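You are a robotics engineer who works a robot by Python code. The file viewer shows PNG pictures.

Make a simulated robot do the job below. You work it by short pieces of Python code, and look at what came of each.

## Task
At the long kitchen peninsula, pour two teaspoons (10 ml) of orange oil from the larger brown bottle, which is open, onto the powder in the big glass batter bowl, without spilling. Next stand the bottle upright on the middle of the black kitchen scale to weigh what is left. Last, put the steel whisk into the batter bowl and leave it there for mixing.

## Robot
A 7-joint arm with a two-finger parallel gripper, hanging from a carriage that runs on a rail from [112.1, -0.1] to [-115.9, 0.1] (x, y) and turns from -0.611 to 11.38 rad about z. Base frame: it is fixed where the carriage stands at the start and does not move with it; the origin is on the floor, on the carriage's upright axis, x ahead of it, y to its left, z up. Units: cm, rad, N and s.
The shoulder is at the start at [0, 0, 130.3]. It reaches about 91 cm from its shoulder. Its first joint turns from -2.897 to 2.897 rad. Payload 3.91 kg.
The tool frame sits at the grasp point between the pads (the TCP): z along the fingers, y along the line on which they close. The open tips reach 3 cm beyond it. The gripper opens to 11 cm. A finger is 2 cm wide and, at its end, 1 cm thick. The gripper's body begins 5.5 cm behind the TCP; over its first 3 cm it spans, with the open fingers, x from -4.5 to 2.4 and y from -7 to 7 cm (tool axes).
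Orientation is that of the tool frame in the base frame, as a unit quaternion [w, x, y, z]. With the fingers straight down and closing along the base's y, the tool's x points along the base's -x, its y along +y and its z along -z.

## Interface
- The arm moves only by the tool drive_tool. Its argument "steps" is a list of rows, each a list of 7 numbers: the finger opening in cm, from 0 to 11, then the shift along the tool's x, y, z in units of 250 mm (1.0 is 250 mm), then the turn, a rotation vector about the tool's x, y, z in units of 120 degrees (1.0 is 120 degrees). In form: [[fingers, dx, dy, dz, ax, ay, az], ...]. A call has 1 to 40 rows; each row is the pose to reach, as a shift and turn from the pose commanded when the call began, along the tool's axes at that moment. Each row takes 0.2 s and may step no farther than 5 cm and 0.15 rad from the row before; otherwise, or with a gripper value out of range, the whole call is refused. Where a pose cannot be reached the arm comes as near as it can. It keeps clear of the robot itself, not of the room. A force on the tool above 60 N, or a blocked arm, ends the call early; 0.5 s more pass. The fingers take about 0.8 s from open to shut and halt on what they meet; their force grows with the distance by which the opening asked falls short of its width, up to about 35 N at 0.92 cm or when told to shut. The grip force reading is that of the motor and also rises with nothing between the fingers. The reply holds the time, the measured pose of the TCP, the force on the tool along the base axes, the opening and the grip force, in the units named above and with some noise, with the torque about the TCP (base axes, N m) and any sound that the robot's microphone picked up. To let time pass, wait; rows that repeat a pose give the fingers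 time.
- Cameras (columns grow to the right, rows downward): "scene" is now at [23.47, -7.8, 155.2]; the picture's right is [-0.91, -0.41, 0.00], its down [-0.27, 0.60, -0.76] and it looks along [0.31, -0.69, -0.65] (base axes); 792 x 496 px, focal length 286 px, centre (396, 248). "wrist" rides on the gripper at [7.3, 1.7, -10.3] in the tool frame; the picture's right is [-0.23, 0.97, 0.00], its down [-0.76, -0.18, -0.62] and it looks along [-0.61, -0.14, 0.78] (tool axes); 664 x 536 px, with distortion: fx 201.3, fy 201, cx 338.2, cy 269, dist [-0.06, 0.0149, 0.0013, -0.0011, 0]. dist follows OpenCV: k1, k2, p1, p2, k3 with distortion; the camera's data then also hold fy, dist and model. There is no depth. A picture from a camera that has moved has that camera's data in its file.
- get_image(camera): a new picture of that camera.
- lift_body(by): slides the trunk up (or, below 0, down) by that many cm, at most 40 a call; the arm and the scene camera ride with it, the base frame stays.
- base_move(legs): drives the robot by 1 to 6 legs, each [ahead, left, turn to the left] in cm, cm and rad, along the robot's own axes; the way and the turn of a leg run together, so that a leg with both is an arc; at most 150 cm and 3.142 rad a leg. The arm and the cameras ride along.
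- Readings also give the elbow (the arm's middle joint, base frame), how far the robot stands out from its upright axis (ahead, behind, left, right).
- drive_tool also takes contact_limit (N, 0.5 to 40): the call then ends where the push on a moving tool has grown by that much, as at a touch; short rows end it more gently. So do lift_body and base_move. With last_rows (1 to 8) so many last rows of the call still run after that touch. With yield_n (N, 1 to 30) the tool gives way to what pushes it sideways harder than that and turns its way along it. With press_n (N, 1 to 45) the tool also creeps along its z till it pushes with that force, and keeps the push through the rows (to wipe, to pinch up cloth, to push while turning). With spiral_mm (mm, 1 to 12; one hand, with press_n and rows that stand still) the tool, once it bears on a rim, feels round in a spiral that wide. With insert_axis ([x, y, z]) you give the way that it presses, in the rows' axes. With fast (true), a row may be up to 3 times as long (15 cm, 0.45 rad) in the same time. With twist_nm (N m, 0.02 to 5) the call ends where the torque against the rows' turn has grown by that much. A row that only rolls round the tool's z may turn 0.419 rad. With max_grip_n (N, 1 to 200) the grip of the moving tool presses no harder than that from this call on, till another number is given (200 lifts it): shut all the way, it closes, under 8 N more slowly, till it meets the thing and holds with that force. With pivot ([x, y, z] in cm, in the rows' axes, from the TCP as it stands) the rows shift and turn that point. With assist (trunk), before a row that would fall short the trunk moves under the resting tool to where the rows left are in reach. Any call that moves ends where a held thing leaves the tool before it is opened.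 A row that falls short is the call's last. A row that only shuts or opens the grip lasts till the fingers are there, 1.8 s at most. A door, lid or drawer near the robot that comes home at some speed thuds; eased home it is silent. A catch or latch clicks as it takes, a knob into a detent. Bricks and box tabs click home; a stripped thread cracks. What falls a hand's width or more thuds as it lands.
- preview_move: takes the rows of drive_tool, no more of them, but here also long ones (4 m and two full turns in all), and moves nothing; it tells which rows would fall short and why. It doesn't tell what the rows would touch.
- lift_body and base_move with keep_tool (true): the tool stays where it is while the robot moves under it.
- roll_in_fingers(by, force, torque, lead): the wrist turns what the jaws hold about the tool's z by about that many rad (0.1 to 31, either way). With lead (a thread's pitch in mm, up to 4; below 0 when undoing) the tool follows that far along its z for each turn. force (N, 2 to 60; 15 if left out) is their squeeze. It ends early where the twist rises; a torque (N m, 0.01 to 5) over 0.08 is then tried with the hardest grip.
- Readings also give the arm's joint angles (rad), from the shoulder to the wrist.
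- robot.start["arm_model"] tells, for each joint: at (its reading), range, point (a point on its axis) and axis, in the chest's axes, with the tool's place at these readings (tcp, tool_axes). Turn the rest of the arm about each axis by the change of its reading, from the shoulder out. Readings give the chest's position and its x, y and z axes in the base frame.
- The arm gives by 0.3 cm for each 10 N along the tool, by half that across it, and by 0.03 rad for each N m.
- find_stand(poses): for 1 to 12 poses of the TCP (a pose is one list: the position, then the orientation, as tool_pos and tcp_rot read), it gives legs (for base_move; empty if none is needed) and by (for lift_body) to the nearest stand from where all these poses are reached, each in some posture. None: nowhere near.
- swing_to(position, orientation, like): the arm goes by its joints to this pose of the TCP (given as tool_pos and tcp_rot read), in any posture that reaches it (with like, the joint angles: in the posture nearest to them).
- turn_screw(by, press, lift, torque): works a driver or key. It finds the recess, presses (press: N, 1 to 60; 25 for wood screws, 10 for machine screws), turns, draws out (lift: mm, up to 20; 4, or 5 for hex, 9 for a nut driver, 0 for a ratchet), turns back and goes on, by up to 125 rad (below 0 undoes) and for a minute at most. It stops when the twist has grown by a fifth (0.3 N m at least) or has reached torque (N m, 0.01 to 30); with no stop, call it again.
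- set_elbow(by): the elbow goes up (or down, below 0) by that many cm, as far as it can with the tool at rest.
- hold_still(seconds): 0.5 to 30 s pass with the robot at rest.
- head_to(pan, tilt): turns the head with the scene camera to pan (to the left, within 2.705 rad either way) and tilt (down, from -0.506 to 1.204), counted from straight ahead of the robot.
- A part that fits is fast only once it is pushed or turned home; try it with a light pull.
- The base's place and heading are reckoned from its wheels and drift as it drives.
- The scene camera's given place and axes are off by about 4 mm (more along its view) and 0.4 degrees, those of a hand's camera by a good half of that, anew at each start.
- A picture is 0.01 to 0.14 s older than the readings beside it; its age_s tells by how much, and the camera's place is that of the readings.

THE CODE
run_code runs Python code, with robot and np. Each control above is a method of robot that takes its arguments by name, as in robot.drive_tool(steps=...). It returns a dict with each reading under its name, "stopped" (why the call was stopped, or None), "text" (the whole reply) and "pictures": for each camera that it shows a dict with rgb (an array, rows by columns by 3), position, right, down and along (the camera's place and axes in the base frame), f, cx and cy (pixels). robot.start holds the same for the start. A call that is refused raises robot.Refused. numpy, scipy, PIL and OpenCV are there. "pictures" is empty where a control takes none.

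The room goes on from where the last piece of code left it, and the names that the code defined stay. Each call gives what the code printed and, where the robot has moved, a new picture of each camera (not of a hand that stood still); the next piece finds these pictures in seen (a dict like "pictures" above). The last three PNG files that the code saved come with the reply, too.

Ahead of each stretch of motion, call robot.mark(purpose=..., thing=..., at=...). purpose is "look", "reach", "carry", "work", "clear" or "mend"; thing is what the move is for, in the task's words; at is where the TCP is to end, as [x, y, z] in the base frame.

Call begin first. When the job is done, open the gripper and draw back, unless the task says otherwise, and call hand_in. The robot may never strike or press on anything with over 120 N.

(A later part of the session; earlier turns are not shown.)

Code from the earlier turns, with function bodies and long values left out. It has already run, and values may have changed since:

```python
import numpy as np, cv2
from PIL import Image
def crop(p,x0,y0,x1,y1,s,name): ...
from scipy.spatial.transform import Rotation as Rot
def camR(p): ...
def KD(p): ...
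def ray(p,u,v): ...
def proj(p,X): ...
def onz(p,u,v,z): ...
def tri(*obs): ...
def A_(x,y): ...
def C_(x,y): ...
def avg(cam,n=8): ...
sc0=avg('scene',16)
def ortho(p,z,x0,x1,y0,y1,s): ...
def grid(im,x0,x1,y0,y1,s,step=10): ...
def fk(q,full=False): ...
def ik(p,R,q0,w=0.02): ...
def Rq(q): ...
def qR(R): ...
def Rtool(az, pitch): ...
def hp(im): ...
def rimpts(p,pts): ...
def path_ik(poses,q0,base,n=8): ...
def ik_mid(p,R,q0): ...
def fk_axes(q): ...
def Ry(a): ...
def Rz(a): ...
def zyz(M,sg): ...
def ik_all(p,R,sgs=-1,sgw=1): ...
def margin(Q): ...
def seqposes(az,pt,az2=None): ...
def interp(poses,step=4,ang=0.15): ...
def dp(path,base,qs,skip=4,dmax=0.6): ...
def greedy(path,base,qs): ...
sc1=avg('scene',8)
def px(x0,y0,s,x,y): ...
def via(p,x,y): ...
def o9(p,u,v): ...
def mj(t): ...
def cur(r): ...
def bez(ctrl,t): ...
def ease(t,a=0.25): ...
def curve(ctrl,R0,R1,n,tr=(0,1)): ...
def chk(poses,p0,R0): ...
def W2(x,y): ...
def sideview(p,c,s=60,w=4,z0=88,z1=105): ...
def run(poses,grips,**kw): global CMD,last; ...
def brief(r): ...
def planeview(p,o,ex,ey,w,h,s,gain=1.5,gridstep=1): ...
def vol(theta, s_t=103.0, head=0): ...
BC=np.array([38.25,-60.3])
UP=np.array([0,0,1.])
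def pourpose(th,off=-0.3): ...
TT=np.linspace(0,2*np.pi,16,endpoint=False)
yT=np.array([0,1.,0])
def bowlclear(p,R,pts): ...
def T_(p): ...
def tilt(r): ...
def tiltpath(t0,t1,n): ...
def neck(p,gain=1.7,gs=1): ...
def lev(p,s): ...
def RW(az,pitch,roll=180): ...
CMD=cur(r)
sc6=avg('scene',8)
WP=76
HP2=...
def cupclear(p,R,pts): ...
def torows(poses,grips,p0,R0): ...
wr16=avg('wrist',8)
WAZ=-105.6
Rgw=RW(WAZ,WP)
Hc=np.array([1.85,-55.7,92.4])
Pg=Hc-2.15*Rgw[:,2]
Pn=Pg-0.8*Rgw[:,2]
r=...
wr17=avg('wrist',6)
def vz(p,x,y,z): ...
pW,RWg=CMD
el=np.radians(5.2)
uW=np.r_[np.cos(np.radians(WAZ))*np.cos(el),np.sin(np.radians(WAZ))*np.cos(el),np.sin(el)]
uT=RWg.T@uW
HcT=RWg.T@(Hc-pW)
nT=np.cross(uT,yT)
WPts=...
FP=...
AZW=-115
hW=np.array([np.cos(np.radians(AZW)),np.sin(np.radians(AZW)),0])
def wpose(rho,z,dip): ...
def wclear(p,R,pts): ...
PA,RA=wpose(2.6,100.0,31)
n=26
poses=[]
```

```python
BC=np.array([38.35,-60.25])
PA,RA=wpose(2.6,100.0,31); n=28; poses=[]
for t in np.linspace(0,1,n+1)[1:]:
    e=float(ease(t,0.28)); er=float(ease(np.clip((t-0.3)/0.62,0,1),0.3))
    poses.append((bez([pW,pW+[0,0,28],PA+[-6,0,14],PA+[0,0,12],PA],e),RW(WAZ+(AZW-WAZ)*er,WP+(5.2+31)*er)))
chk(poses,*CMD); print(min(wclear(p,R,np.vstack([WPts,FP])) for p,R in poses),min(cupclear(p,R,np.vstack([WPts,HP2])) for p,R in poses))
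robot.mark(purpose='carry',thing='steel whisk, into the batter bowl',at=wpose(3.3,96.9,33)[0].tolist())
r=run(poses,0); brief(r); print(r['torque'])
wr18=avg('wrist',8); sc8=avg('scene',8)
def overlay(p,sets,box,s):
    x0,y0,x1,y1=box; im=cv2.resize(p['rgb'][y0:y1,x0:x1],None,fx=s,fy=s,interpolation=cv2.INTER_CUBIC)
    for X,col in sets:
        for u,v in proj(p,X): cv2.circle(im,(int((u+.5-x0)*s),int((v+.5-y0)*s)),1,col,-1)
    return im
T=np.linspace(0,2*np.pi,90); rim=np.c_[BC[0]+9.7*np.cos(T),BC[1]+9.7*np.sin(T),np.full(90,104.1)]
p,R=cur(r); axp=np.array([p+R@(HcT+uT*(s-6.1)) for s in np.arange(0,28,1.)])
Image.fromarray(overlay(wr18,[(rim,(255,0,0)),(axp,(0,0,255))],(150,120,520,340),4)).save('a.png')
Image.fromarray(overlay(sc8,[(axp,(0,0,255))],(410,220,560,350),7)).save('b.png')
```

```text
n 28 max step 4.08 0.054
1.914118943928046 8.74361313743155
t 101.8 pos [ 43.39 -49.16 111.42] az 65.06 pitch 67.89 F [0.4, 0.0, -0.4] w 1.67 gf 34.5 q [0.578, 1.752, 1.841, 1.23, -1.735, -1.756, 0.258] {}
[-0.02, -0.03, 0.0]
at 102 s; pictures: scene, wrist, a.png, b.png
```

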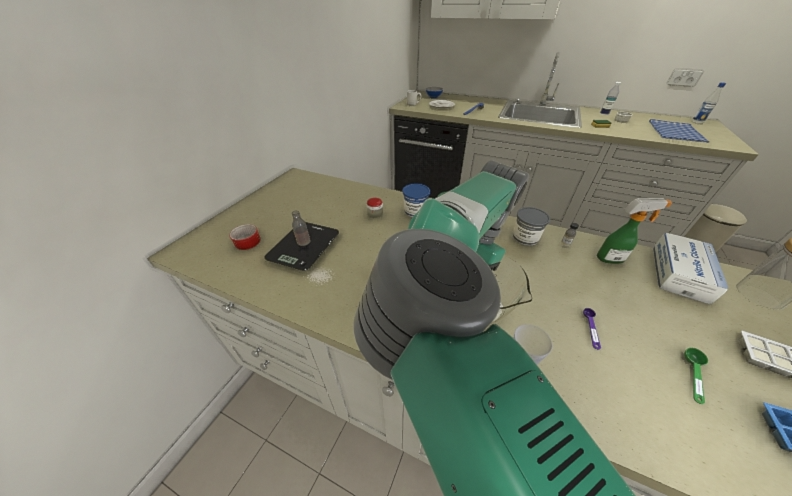

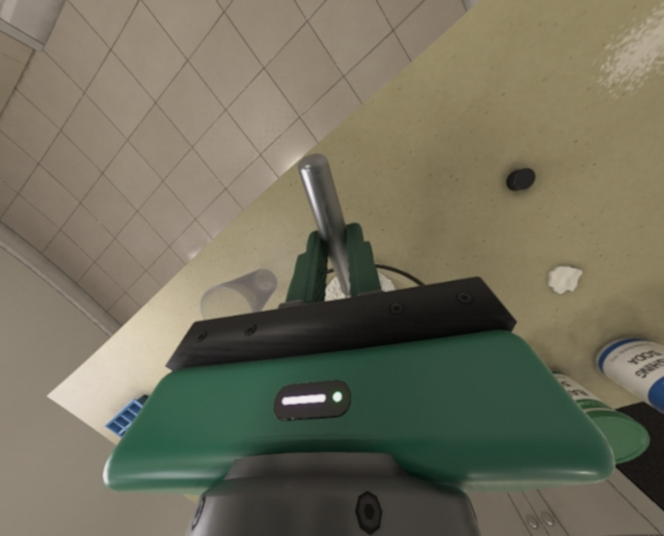

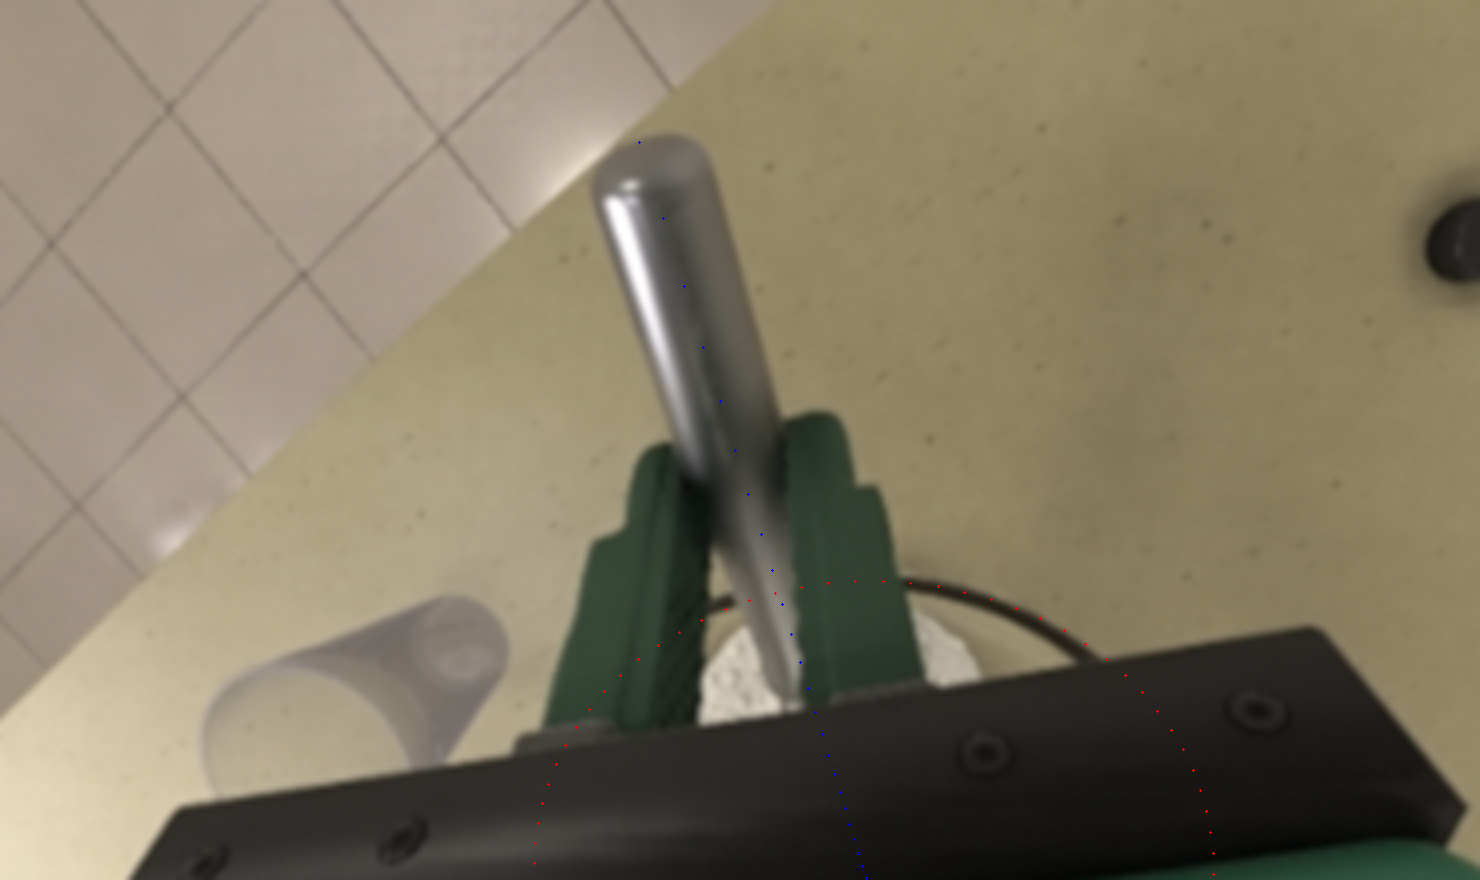

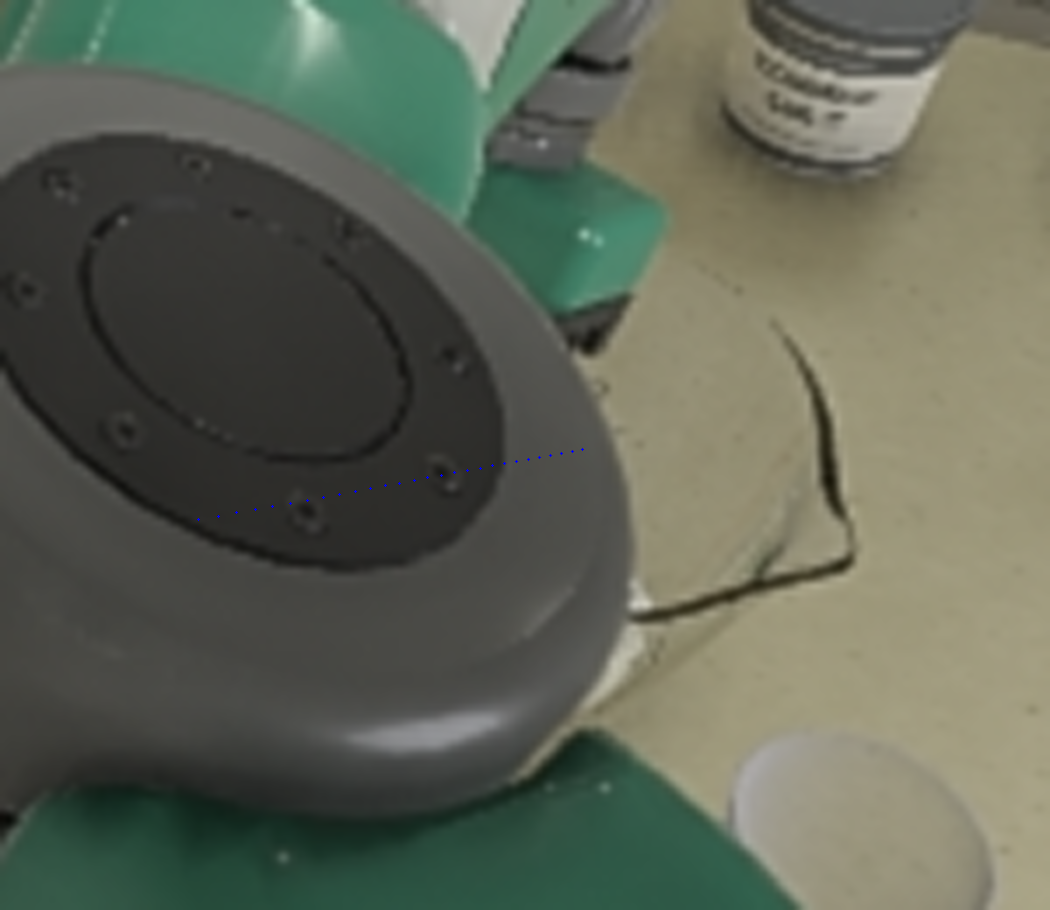

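```python
keys=np.array([(2.6,100.0,31),(3.1,98.5,31.5),(3.45,97.1,32.6),(3.2,96.0,36.4),(2.9,95.0,40.0)])
ts=np.r_[np.linspace(0,1,4)[1:],np.linspace(1,2,4)[1:],np.linspace(2,4,9)[1:]]
prm=[[np.interp(t,range(5),keys[:,k]) for k in range(3)] for t in ts]
poses=[wpose(*a) for a in prm]; chk(poses,*CMD)
print([(round(float(wclear(p,R,WPts[:160])),2),round(float(wclear(p,R,WPts[160:])),2)) for p,R in poses])
r=run(poses,0,contact_limit=1.6); brief(r); print(r['torque'])
p,R=cur(r); C=p+R@(HcT+uT*18.2); print('head',C,(C[:2]-BC)@hW[:2],'dip',np.degrees(np.arcsin(-(R@uT)[2])),wclear(p,R,WPts[:160]))
wr19=avg('wrist',8); axp=np.array([p+R@(HcT+uT*(s-6.1)) for s in np.arange(0,28,1.)])
Image.fromarray(overlay(wr19,[(rim,(255,0,0)),(axp,(0,0,255))],(150,120,520,340),4)).save('a.png')
```

```text
n 14 max step 0.50 0.017
[(1.51, 1.68), (1.17, 1.36), (0.96, 1.05), (0.65, 0.79), (0.39, 0.53), (0.37, 0.28), (0.37, 0.25), (0.3, 0.23), (0.22, 0.21), (0.15, 0.19), (0.11, 0.19), (0.08, 0.19), (0.07, 0.2), (0.09, 0.2)]
STOPPED stopped in row 6: the force on the tool changed by as much as was asked; the commanded pose now lies on the row's line, as far along as the tool got
t 103.5 pos [ 43.03 -50.09 109.45] az 65.19 pitch 66.97 F [0.2, -0.7, 0.2] w 1.67 gf 35.5 q [0.62, 1.71, 1.854, 1.168, -1.709, -1.758, 0.271] {}
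[0.01, 0.03, 0.03]
head [ 36.88326809 -63.35718225  97.87266293] 3.435931158338674 dip 31.829999285689077 0.5971326102849759
at 104 s; pictures: scene, wrist, a.png
```

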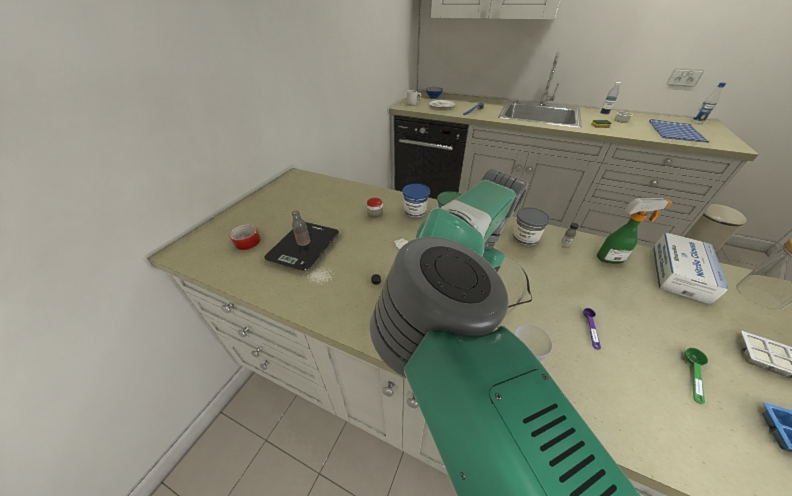

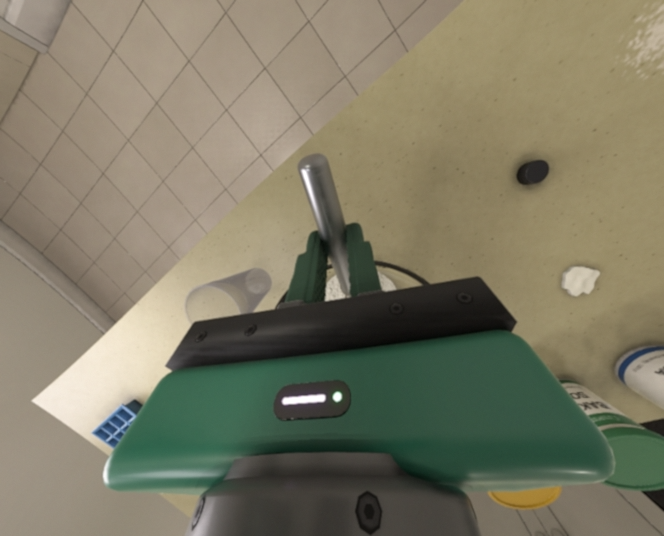

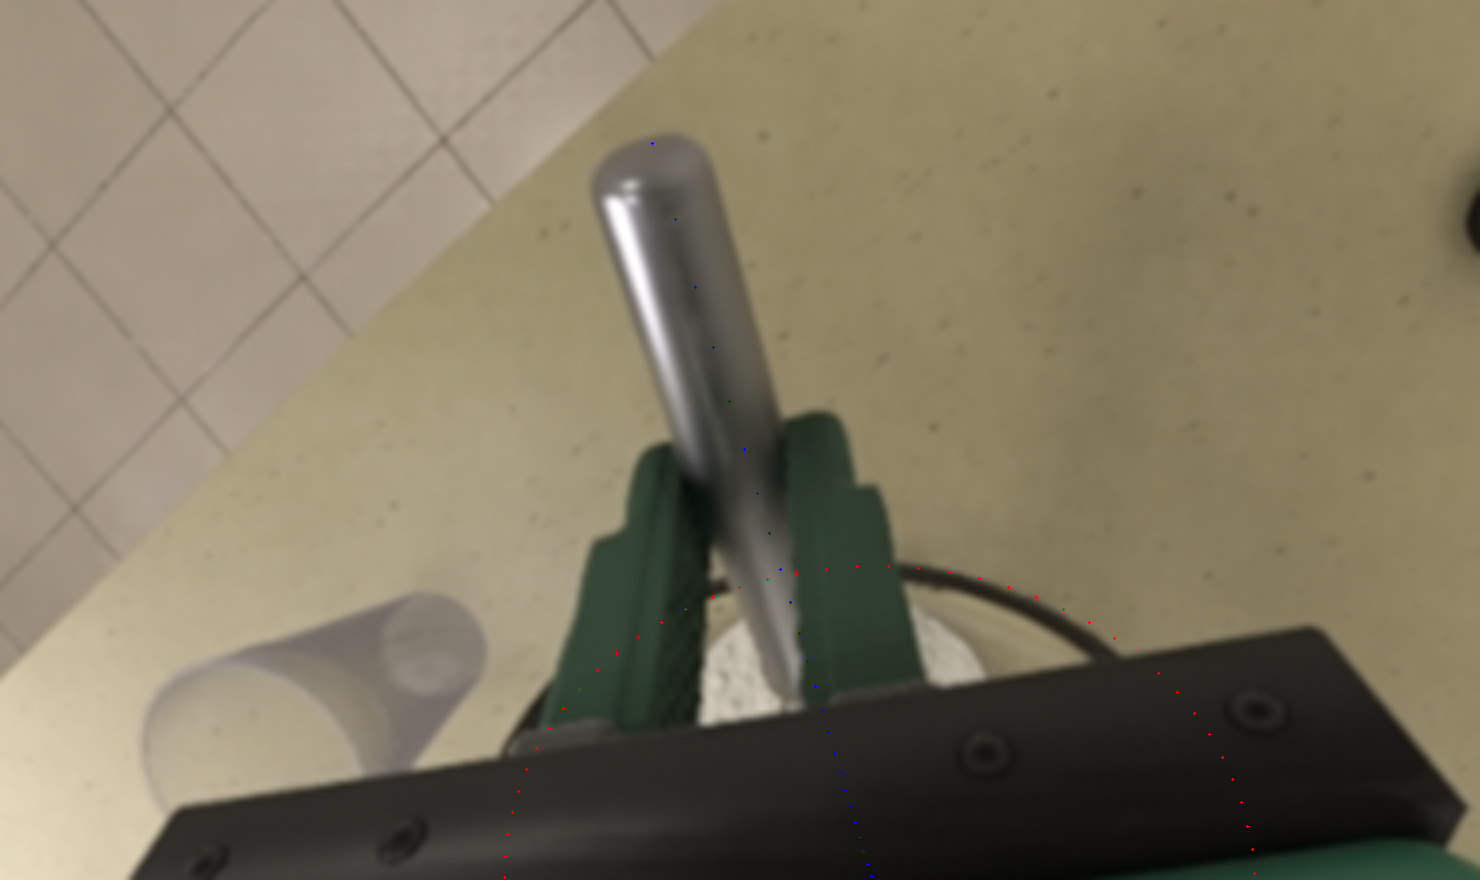

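```python
Fs=[];Ts=[]
for i in range(8):
    r=robot.hold_still(seconds=0.5); Fs.append(r['mean force']); Ts.append(r['torque'])
F=np.mean(Fs,0);Tq=np.mean(Ts,0); lat=np.cross(UP,hW)
print('F along h, lat, up',F@hW,F@lat,F[2],'torque about lat (+ = head down)',Tq@lat,np.std(np.array(Ts),0))
brief(r)
```

```text
F along h, lat, up 0.2965501786425752 0.005878269052766685 -0.18375 torque about lat (+ = head down) -0.008986738790922438 [0.01615356 0.02046338 0.02861381]
t 107.6 pos [ 43.03 -50.09 109.45] az 65.19 pitch 66.97 F [-0.2, -0.4, -1.1] w 1.67 gf 35.2 q [0.621, 1.71, 1.854, 1.168, -1.709, -1.758, 0.271] {}
at 108 s; pictures: scene, wrist
```

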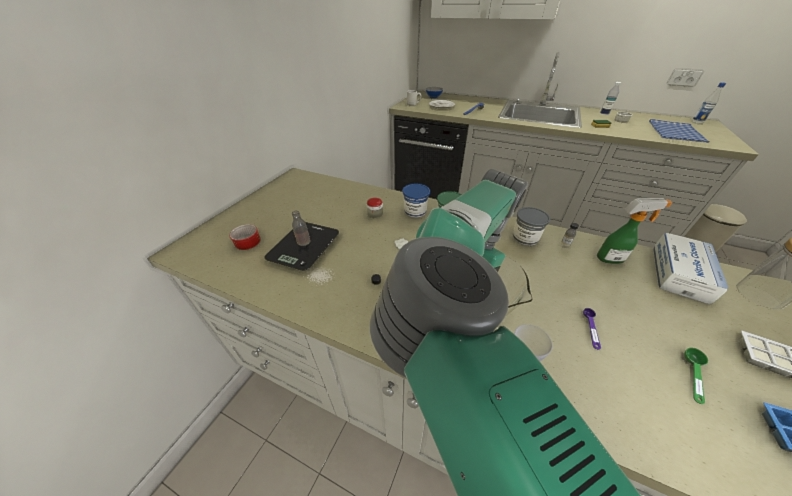

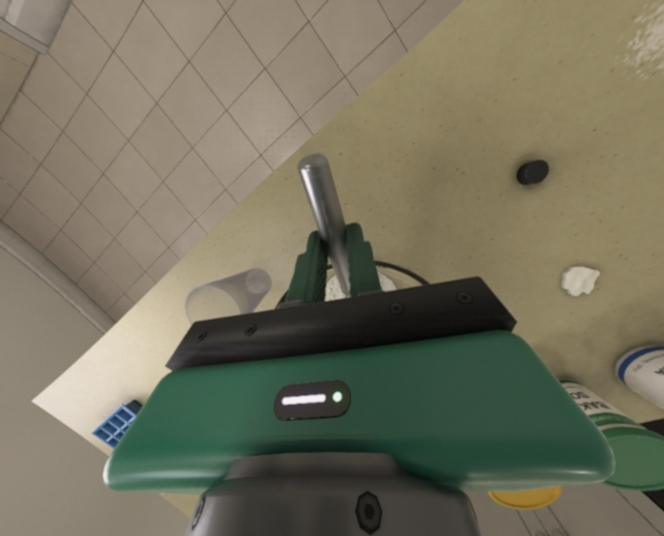

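```python
pC,RC=CMD; uC=RC@uT; nC=np.cross(uC,lat); nC*=np.sign(nC[2])
piv=pC+RC@(HcT+uT*3.3)-0.9*nC; print(piv,np.hypot(*(piv[:2]-BC)))
def pv(dphi,slide,lift):
    Q=Rot.from_rotvec(lat*np.radians(dphi)).as_matrix()
    return piv+Q@(pC-piv+uC*slide+nC*lift),Q@RC
def headof(p,R):
    C=p+R@(HcT+uT*18.2); return 'rho %.2f z %.2f dip %.1f'%((C[:2]-BC)@hW[:2],C[2],np.degrees(np.arcsin(-(R@uT)[2])))
poses=[pv(d,0.06*d,min(0.15,0.08*d)) for d in np.arange(1,10.1,1)]
print([headof(*x) for x in poses[::3]],[round(float(wclear(p,R,FP)),1) for p,R in poses[::3]])
print(robot.preview_move(steps=torows(poses,[0]*len(poses),*CMD))['text'])
r=run(poses,0,contact_limit=1.6); brief(r); print(r['torque'],headof(*cur(r)))
wr20=avg('wrist',4); crop(wr20,250,130,430,320,5,'a.png')
```

```text
[ 42.40357622 -51.43968364 104.96628126] 9.69810056312611
['rho 3.40 z 97.68 dip 32.8', 'rho 3.19 z 96.95 dip 35.8', 'rho 2.89 z 96.18 dip 38.8', 'rho 2.55 z 95.41 dip 41.8'] [2.7, 2.6, 2.4, 2.3]
every row is in reach
t 110.1 pos [ 42.48 -51.23 109.37] az 65.26 pitch 56.68 F [-1.1, -0.2, 0.2] w 1.67 gf 34.5 q [0.785, 1.676, 1.923, 0.948, -1.677, -1.904, 0.34] {}
[-0.04, 0.03, 0.02] rho 2.40 z 95.37 dip 42.1
at 112 s; pictures: scene, wrist, a.png
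```

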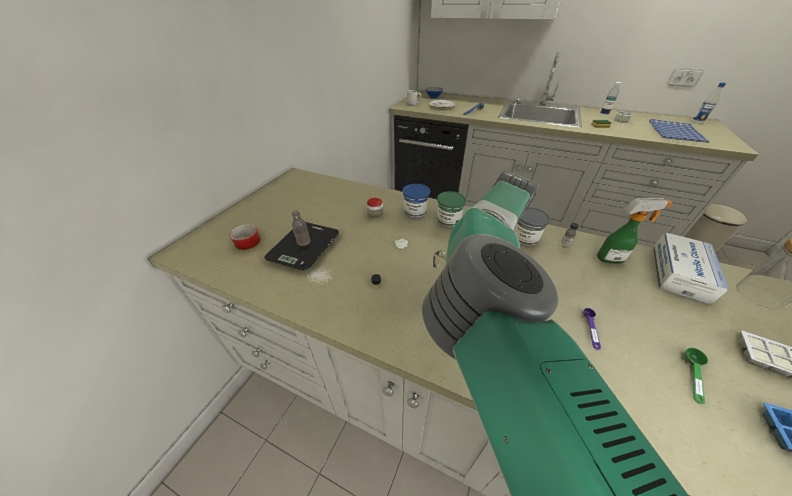

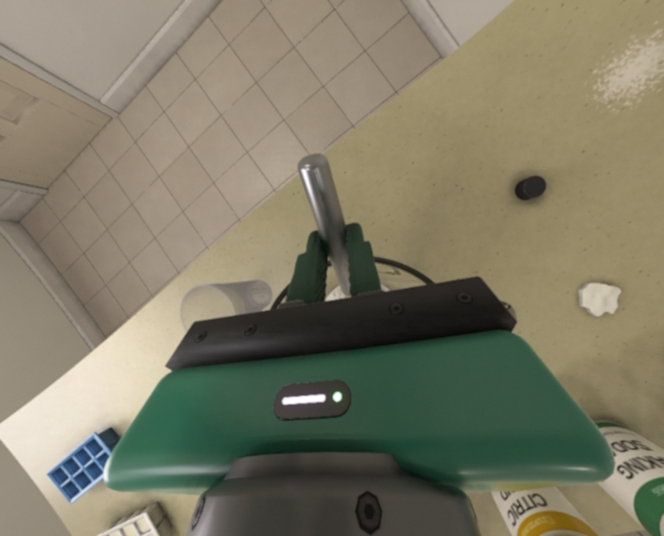

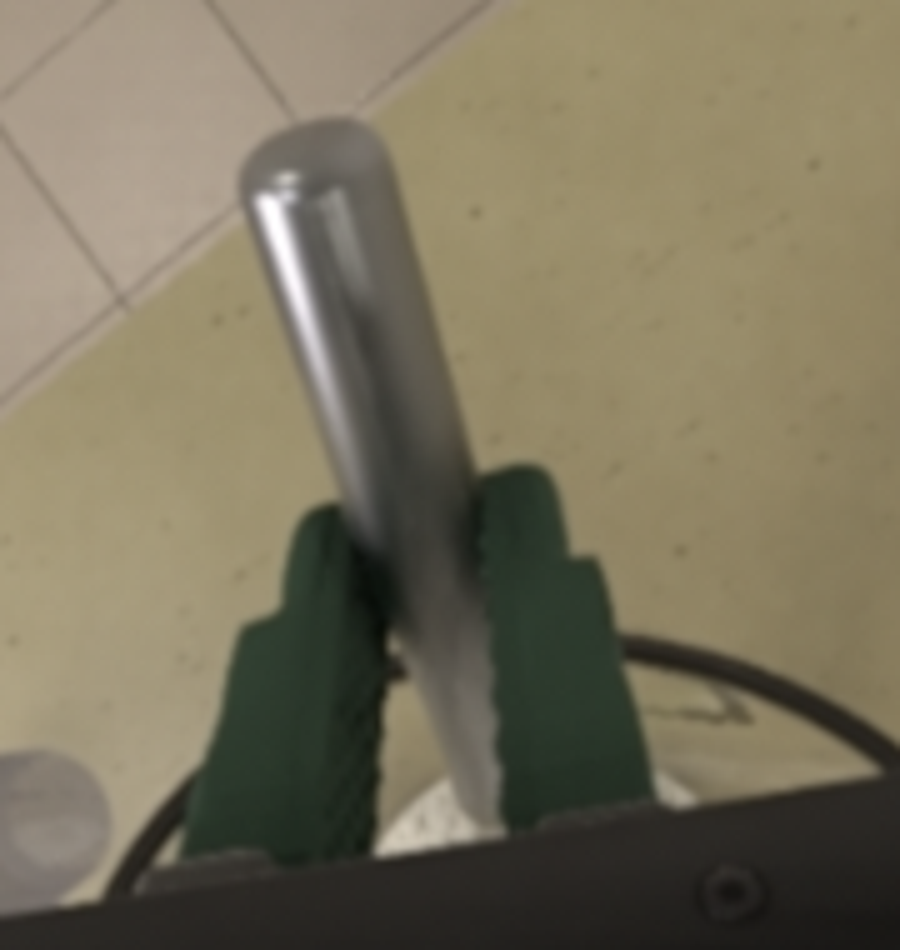

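```python
poses=[pv(10,0.6+s,0.12) for s in np.arange(0.15,1.9,0.15)]
print(round(float(wclear(*poses[-1],FP)),2),robot.preview_move(steps=torows(poses,[0]*len(poses),*CMD))['text'])
r=run(poses,0,contact_limit=1.6); brief(r); print(r['torque'],headof(*cur(r)))
Fs=[];Ts=[]
for i in range(4):
    r=robot.hold_still(seconds=0.5); Fs.append(r['mean force']); Ts.append(r['torque'])
F=np.mean(Fs,0);Tq=np.mean(Ts,0); print('F h,lat,up',F@hW,F@lat,F[2],'torque',Tq@lat)
wr21=avg('wrist',4); crop(wr21,250,130,430,320,5,'a.png')
```

```text
0.88 every row is in reach
STOPPED stopped in row 12: the force on the tool changed by as much as was asked; the commanded pose now lies on the row's line, as far along as the tool got
t 117.9 pos [ 42.12 -52.37 108.23] az 65.19 pitch 56.75 F [0.6, 0.6, 0.0] w 1.68 gf 34.9 q [0.838, 1.644, 1.925, 0.862, -1.658, -1.899, 0.37] {}
[-0.04, 0.06, 0.0] rho 3.60 z 94.24 dip 42.0
F h,lat,up -0.4570625183600906 -0.14968752222657655 0.4625 torque -0.07762247161793746
at 122 s; pictures: scene, wrist, a.png
```

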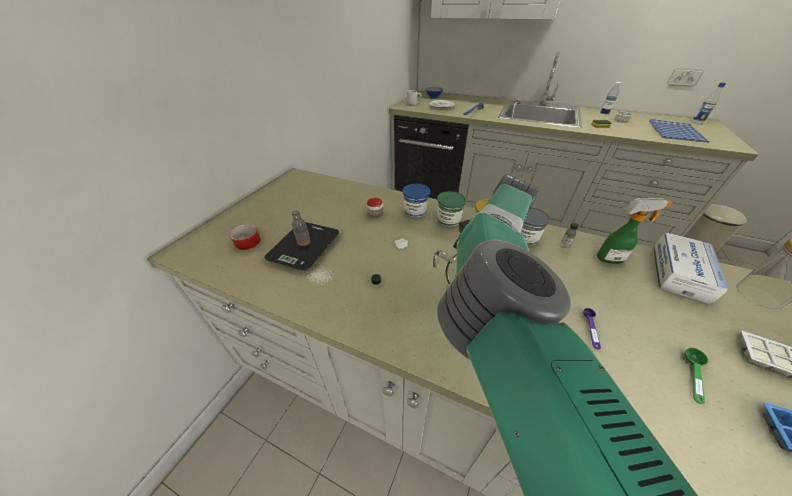

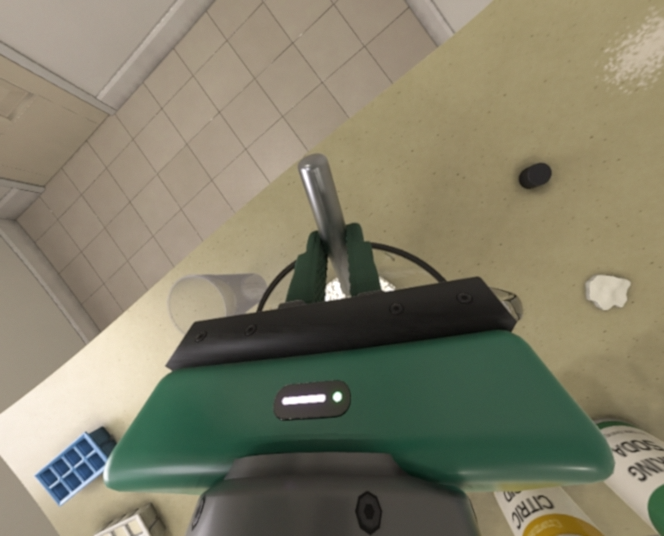

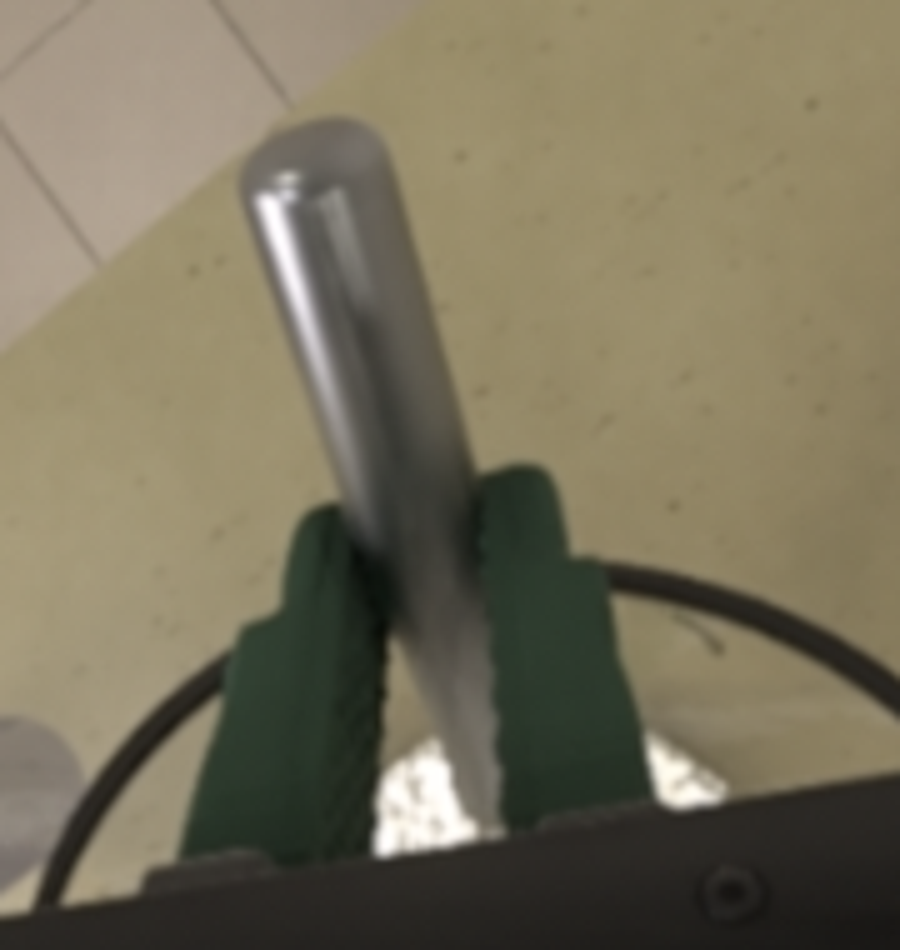

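```python
p0,R0=CMD; Pend=np.array([44.,-40,123]); Rend=RW(AZW,88)
poses=[CMD]+curve([p0,p0-9*R0[:,2],p0+[-1,0,17],Pend],R0,Rend,13,tr=(0.15,1)); chk(poses,*CMD)
WW=WPts@R0.T+p0; OF=np.array([[x,y,z] for x in(-1,0,1) for y in(-2.9,-1.9,1.9,2.9) for z in(3,1.5,0)])
print([round(float(np.linalg.norm((OF@R.T+p)[:,None]-WW[None],axis=2).min()),1) for p,R in poses],[round(float(wclear(p,R,OF)),1) for p,R in poses])
pre=robot.preview_move(steps=torows(poses,[3.8]*len(poses),*CMD))['text']; print(pre)
if pre.startswith('every'):
    robot.mark(purpose='clear',thing='steel whisk in the batter bowl',at=Pend.tolist())
    r=run(poses,[3.8]*7+[4.5,5.5,6.5,7.5,8,8,8]); brief(r); print(r['text'][-200:])
    wr22=avg('wrist',6); crop(wr22,200,130,500,330,4,'a.png')
```

```text
n 14 max step 2.95 0.074
[1.1, 1.0, 1.2, 2.2, 4.0, 5.4, 6.4, 7.2, 7.9, 8.5, 9.1, 9.8, 10.4, 10.6] [1.0, 1.3, 2.5, 4.4, 6.8, 9.0, 11.0, 12.8, 14.3, 15.7, 16.9, 17.9, 18.5, 18.7]
every row is in reach
t 128.9 pos [ 43.98 -40.08 123.  ] az 64.93 pitch 92.00 F [0.3, -0.8, -0.3] w 8.0 gf 0.0 q [0.049, 1.904, 1.513, 1.738, -1.916, -1.536, 0.22] {}
ing: [14.44, 0.21, 0.007]
stands out: [40.5, 9.4, 9.4, 45.0]
chest position: [14.86, 0.13, 130.4]
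chest axes: [[1.0, 0.0086, 0.0], [-0.0086, 1.0, 0.0], [0.0, 0.0, 1.0]]
head pan, tilt: [-1.152, 0.712]
at 129 s; pictures: scene, wrist, a.png
```

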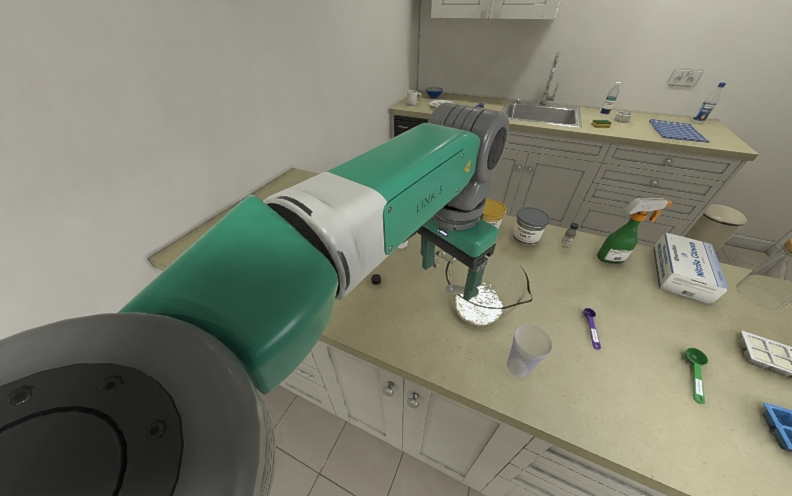

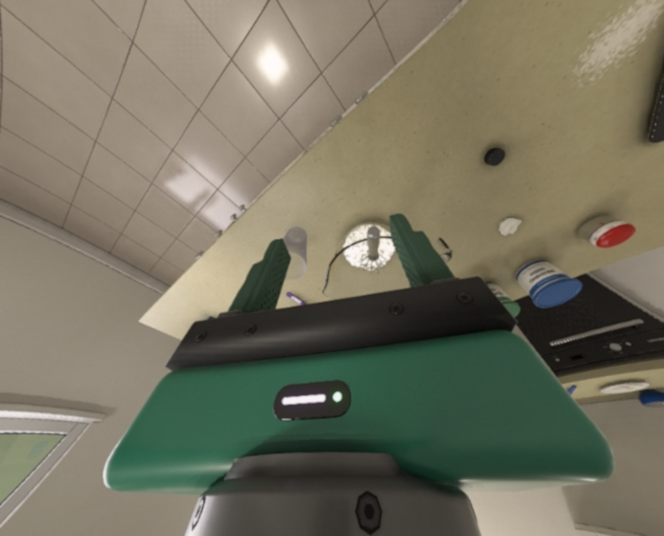

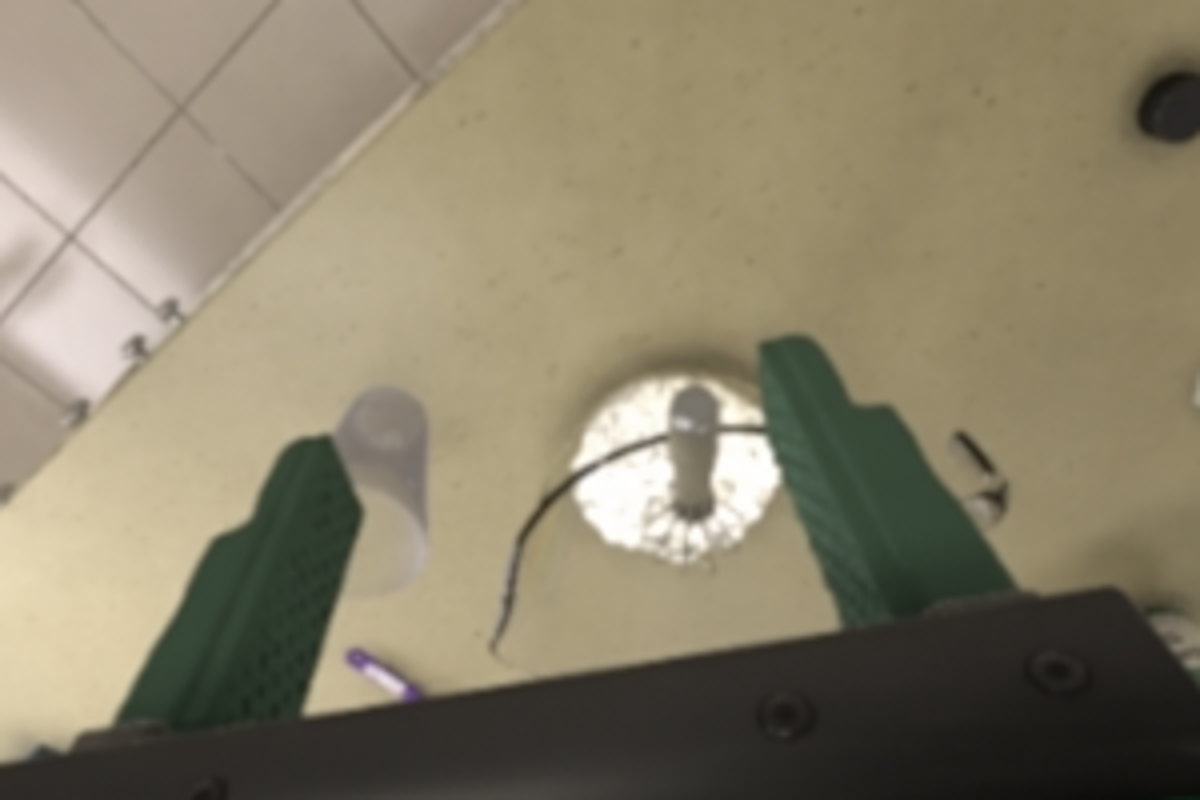

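```python
r=robot.hold_still(seconds=2); print([l for l in r['text'].split('\n') if ':' not in l or 'sound' in l])
wr23=avg('wrist',6); sc9=avg('scene',8)
f=lambda p,b,s: cv2.resize(p['rgb'][b[1]:b[3],b[0]:b[2]],None,fx=s,fy=s,interpolation=cv2.INTER_CUBIC)
Image.fromarray(np.hstack([f(wr22,(320,205,420,295),7),f(wr23,(320,205,420,295),7)])).save('a.png')
Image.fromarray(np.hstack([f(sc6,(420,220,620,400),4),f(sc9,(420,220,620,400),4)])).save('b.png')
Image.fromarray(np.hstack([grid(ortho(p,91,20,60,-70,-36,18),20,60,-70,-36,18,10) for p in(sc0,wr23)])).save('c.png')
```

```text
[]
at 131 s; pictures: scene, wrist, a.png, b.png, c.png
```

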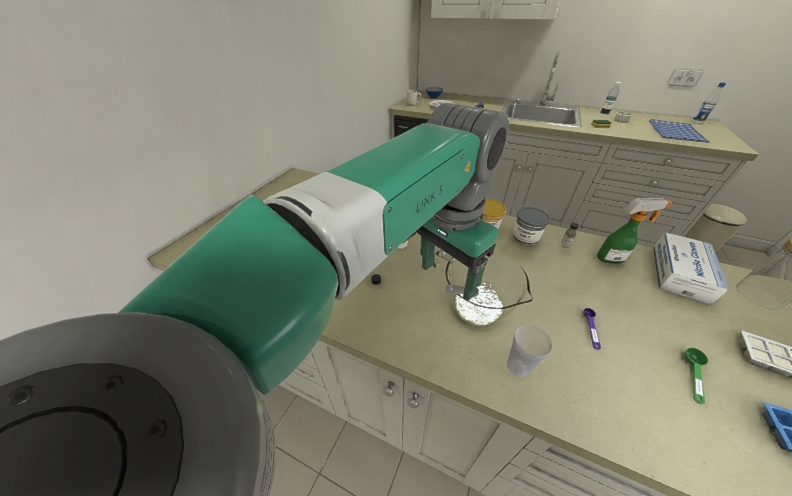

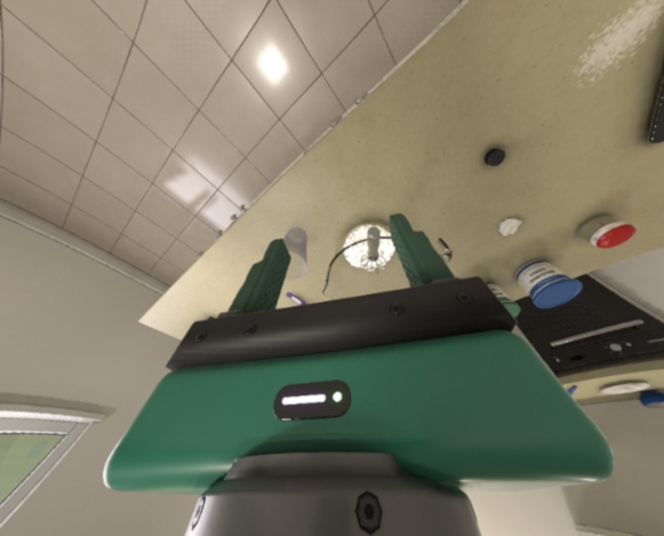

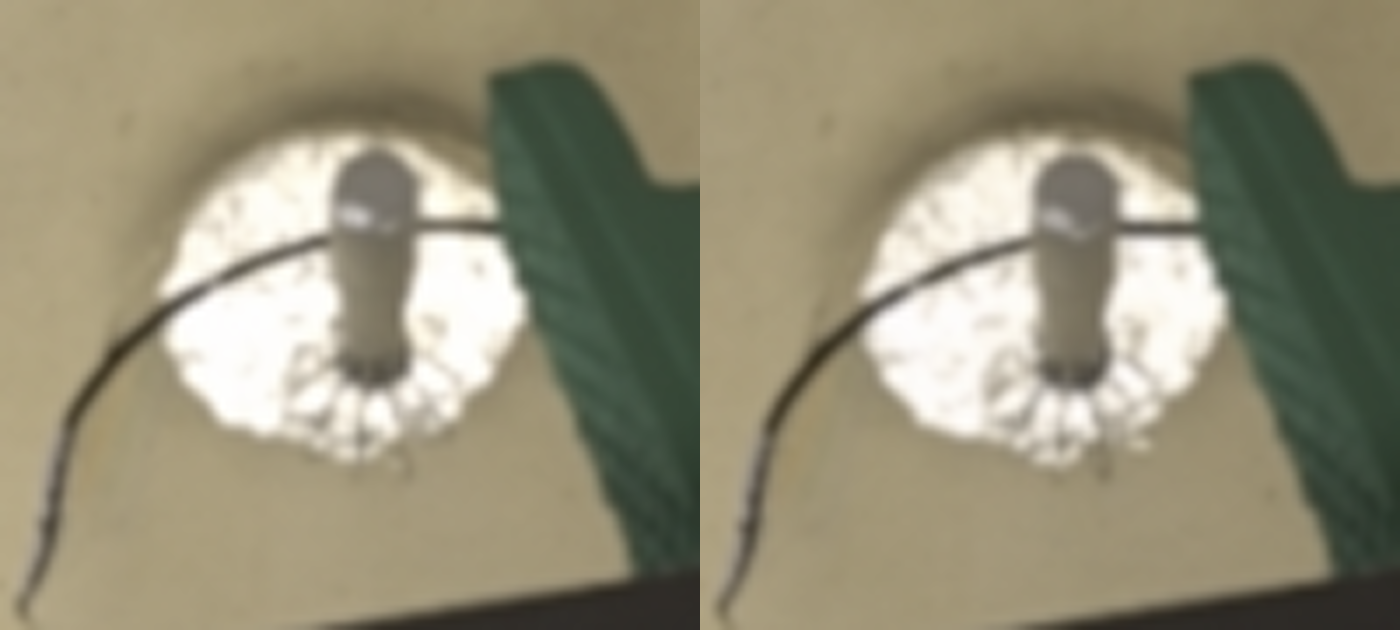

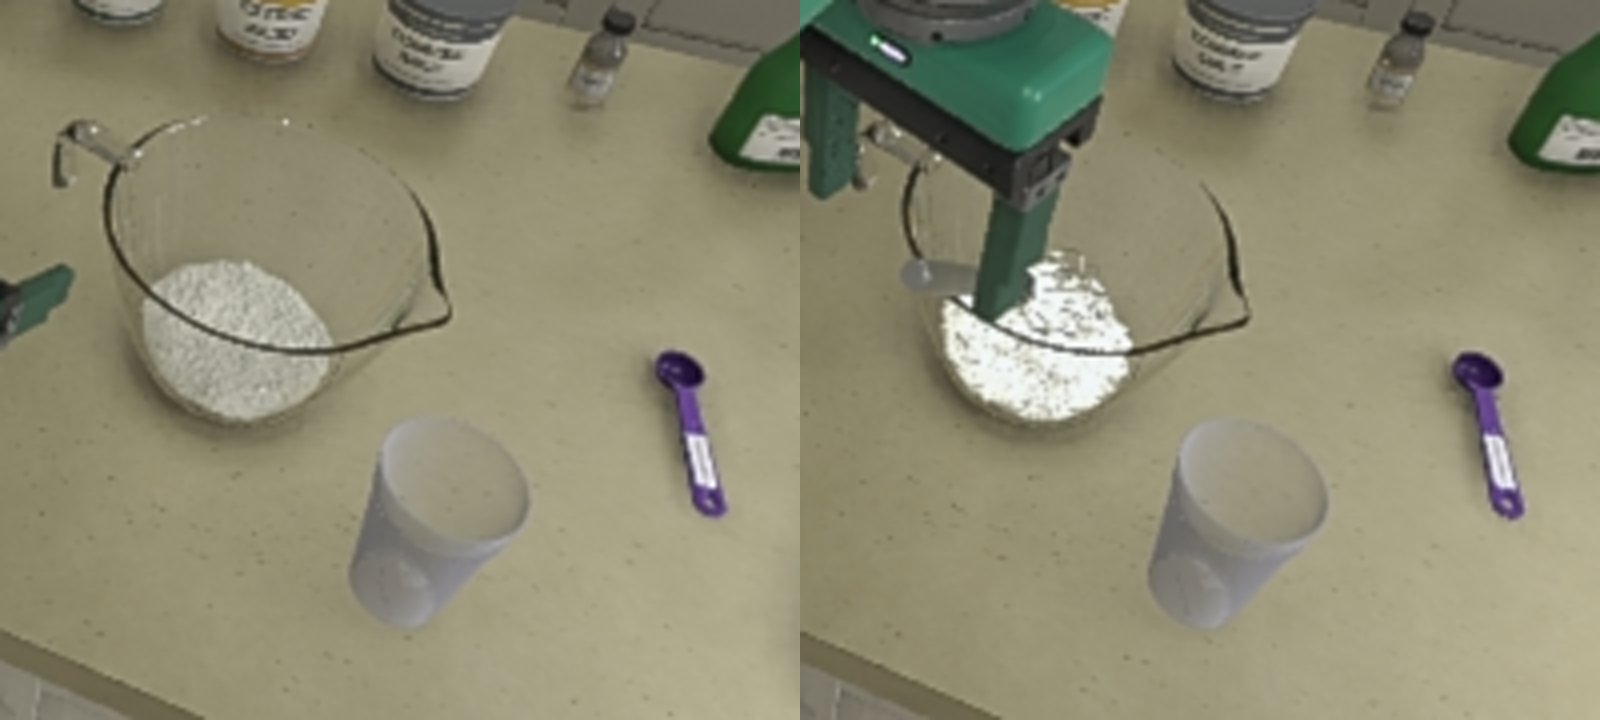

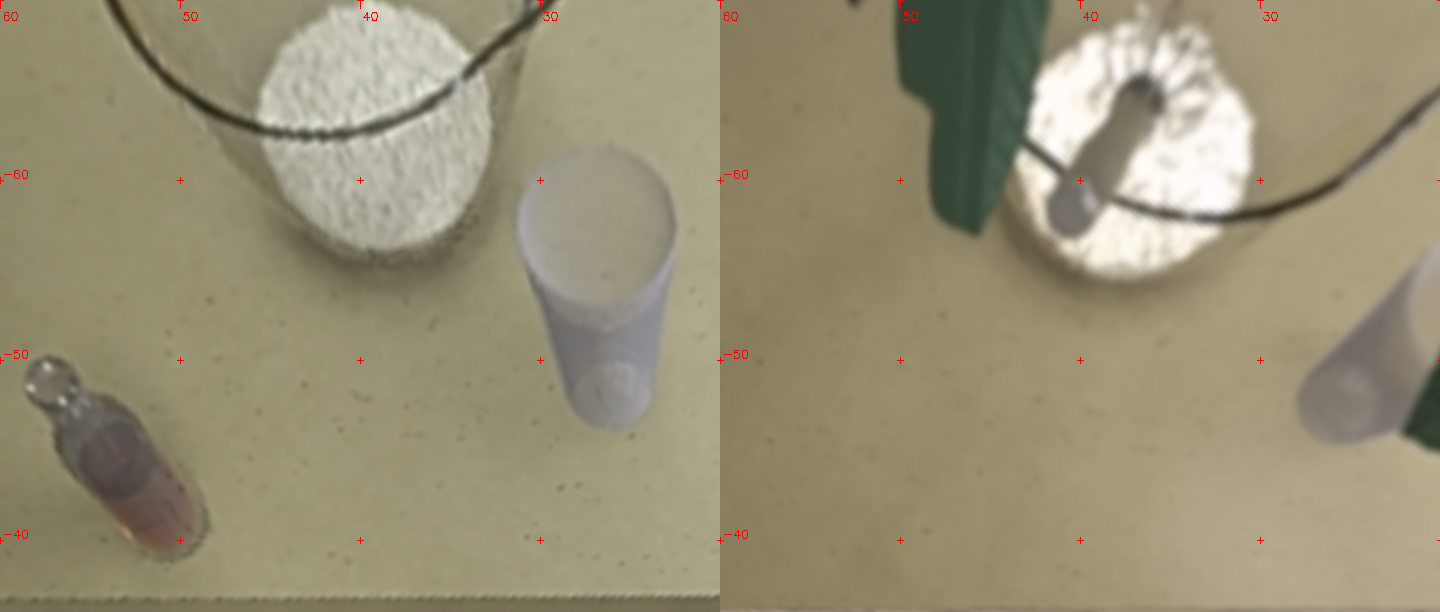

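Request:
hand_in()

```text
Handed in.
```

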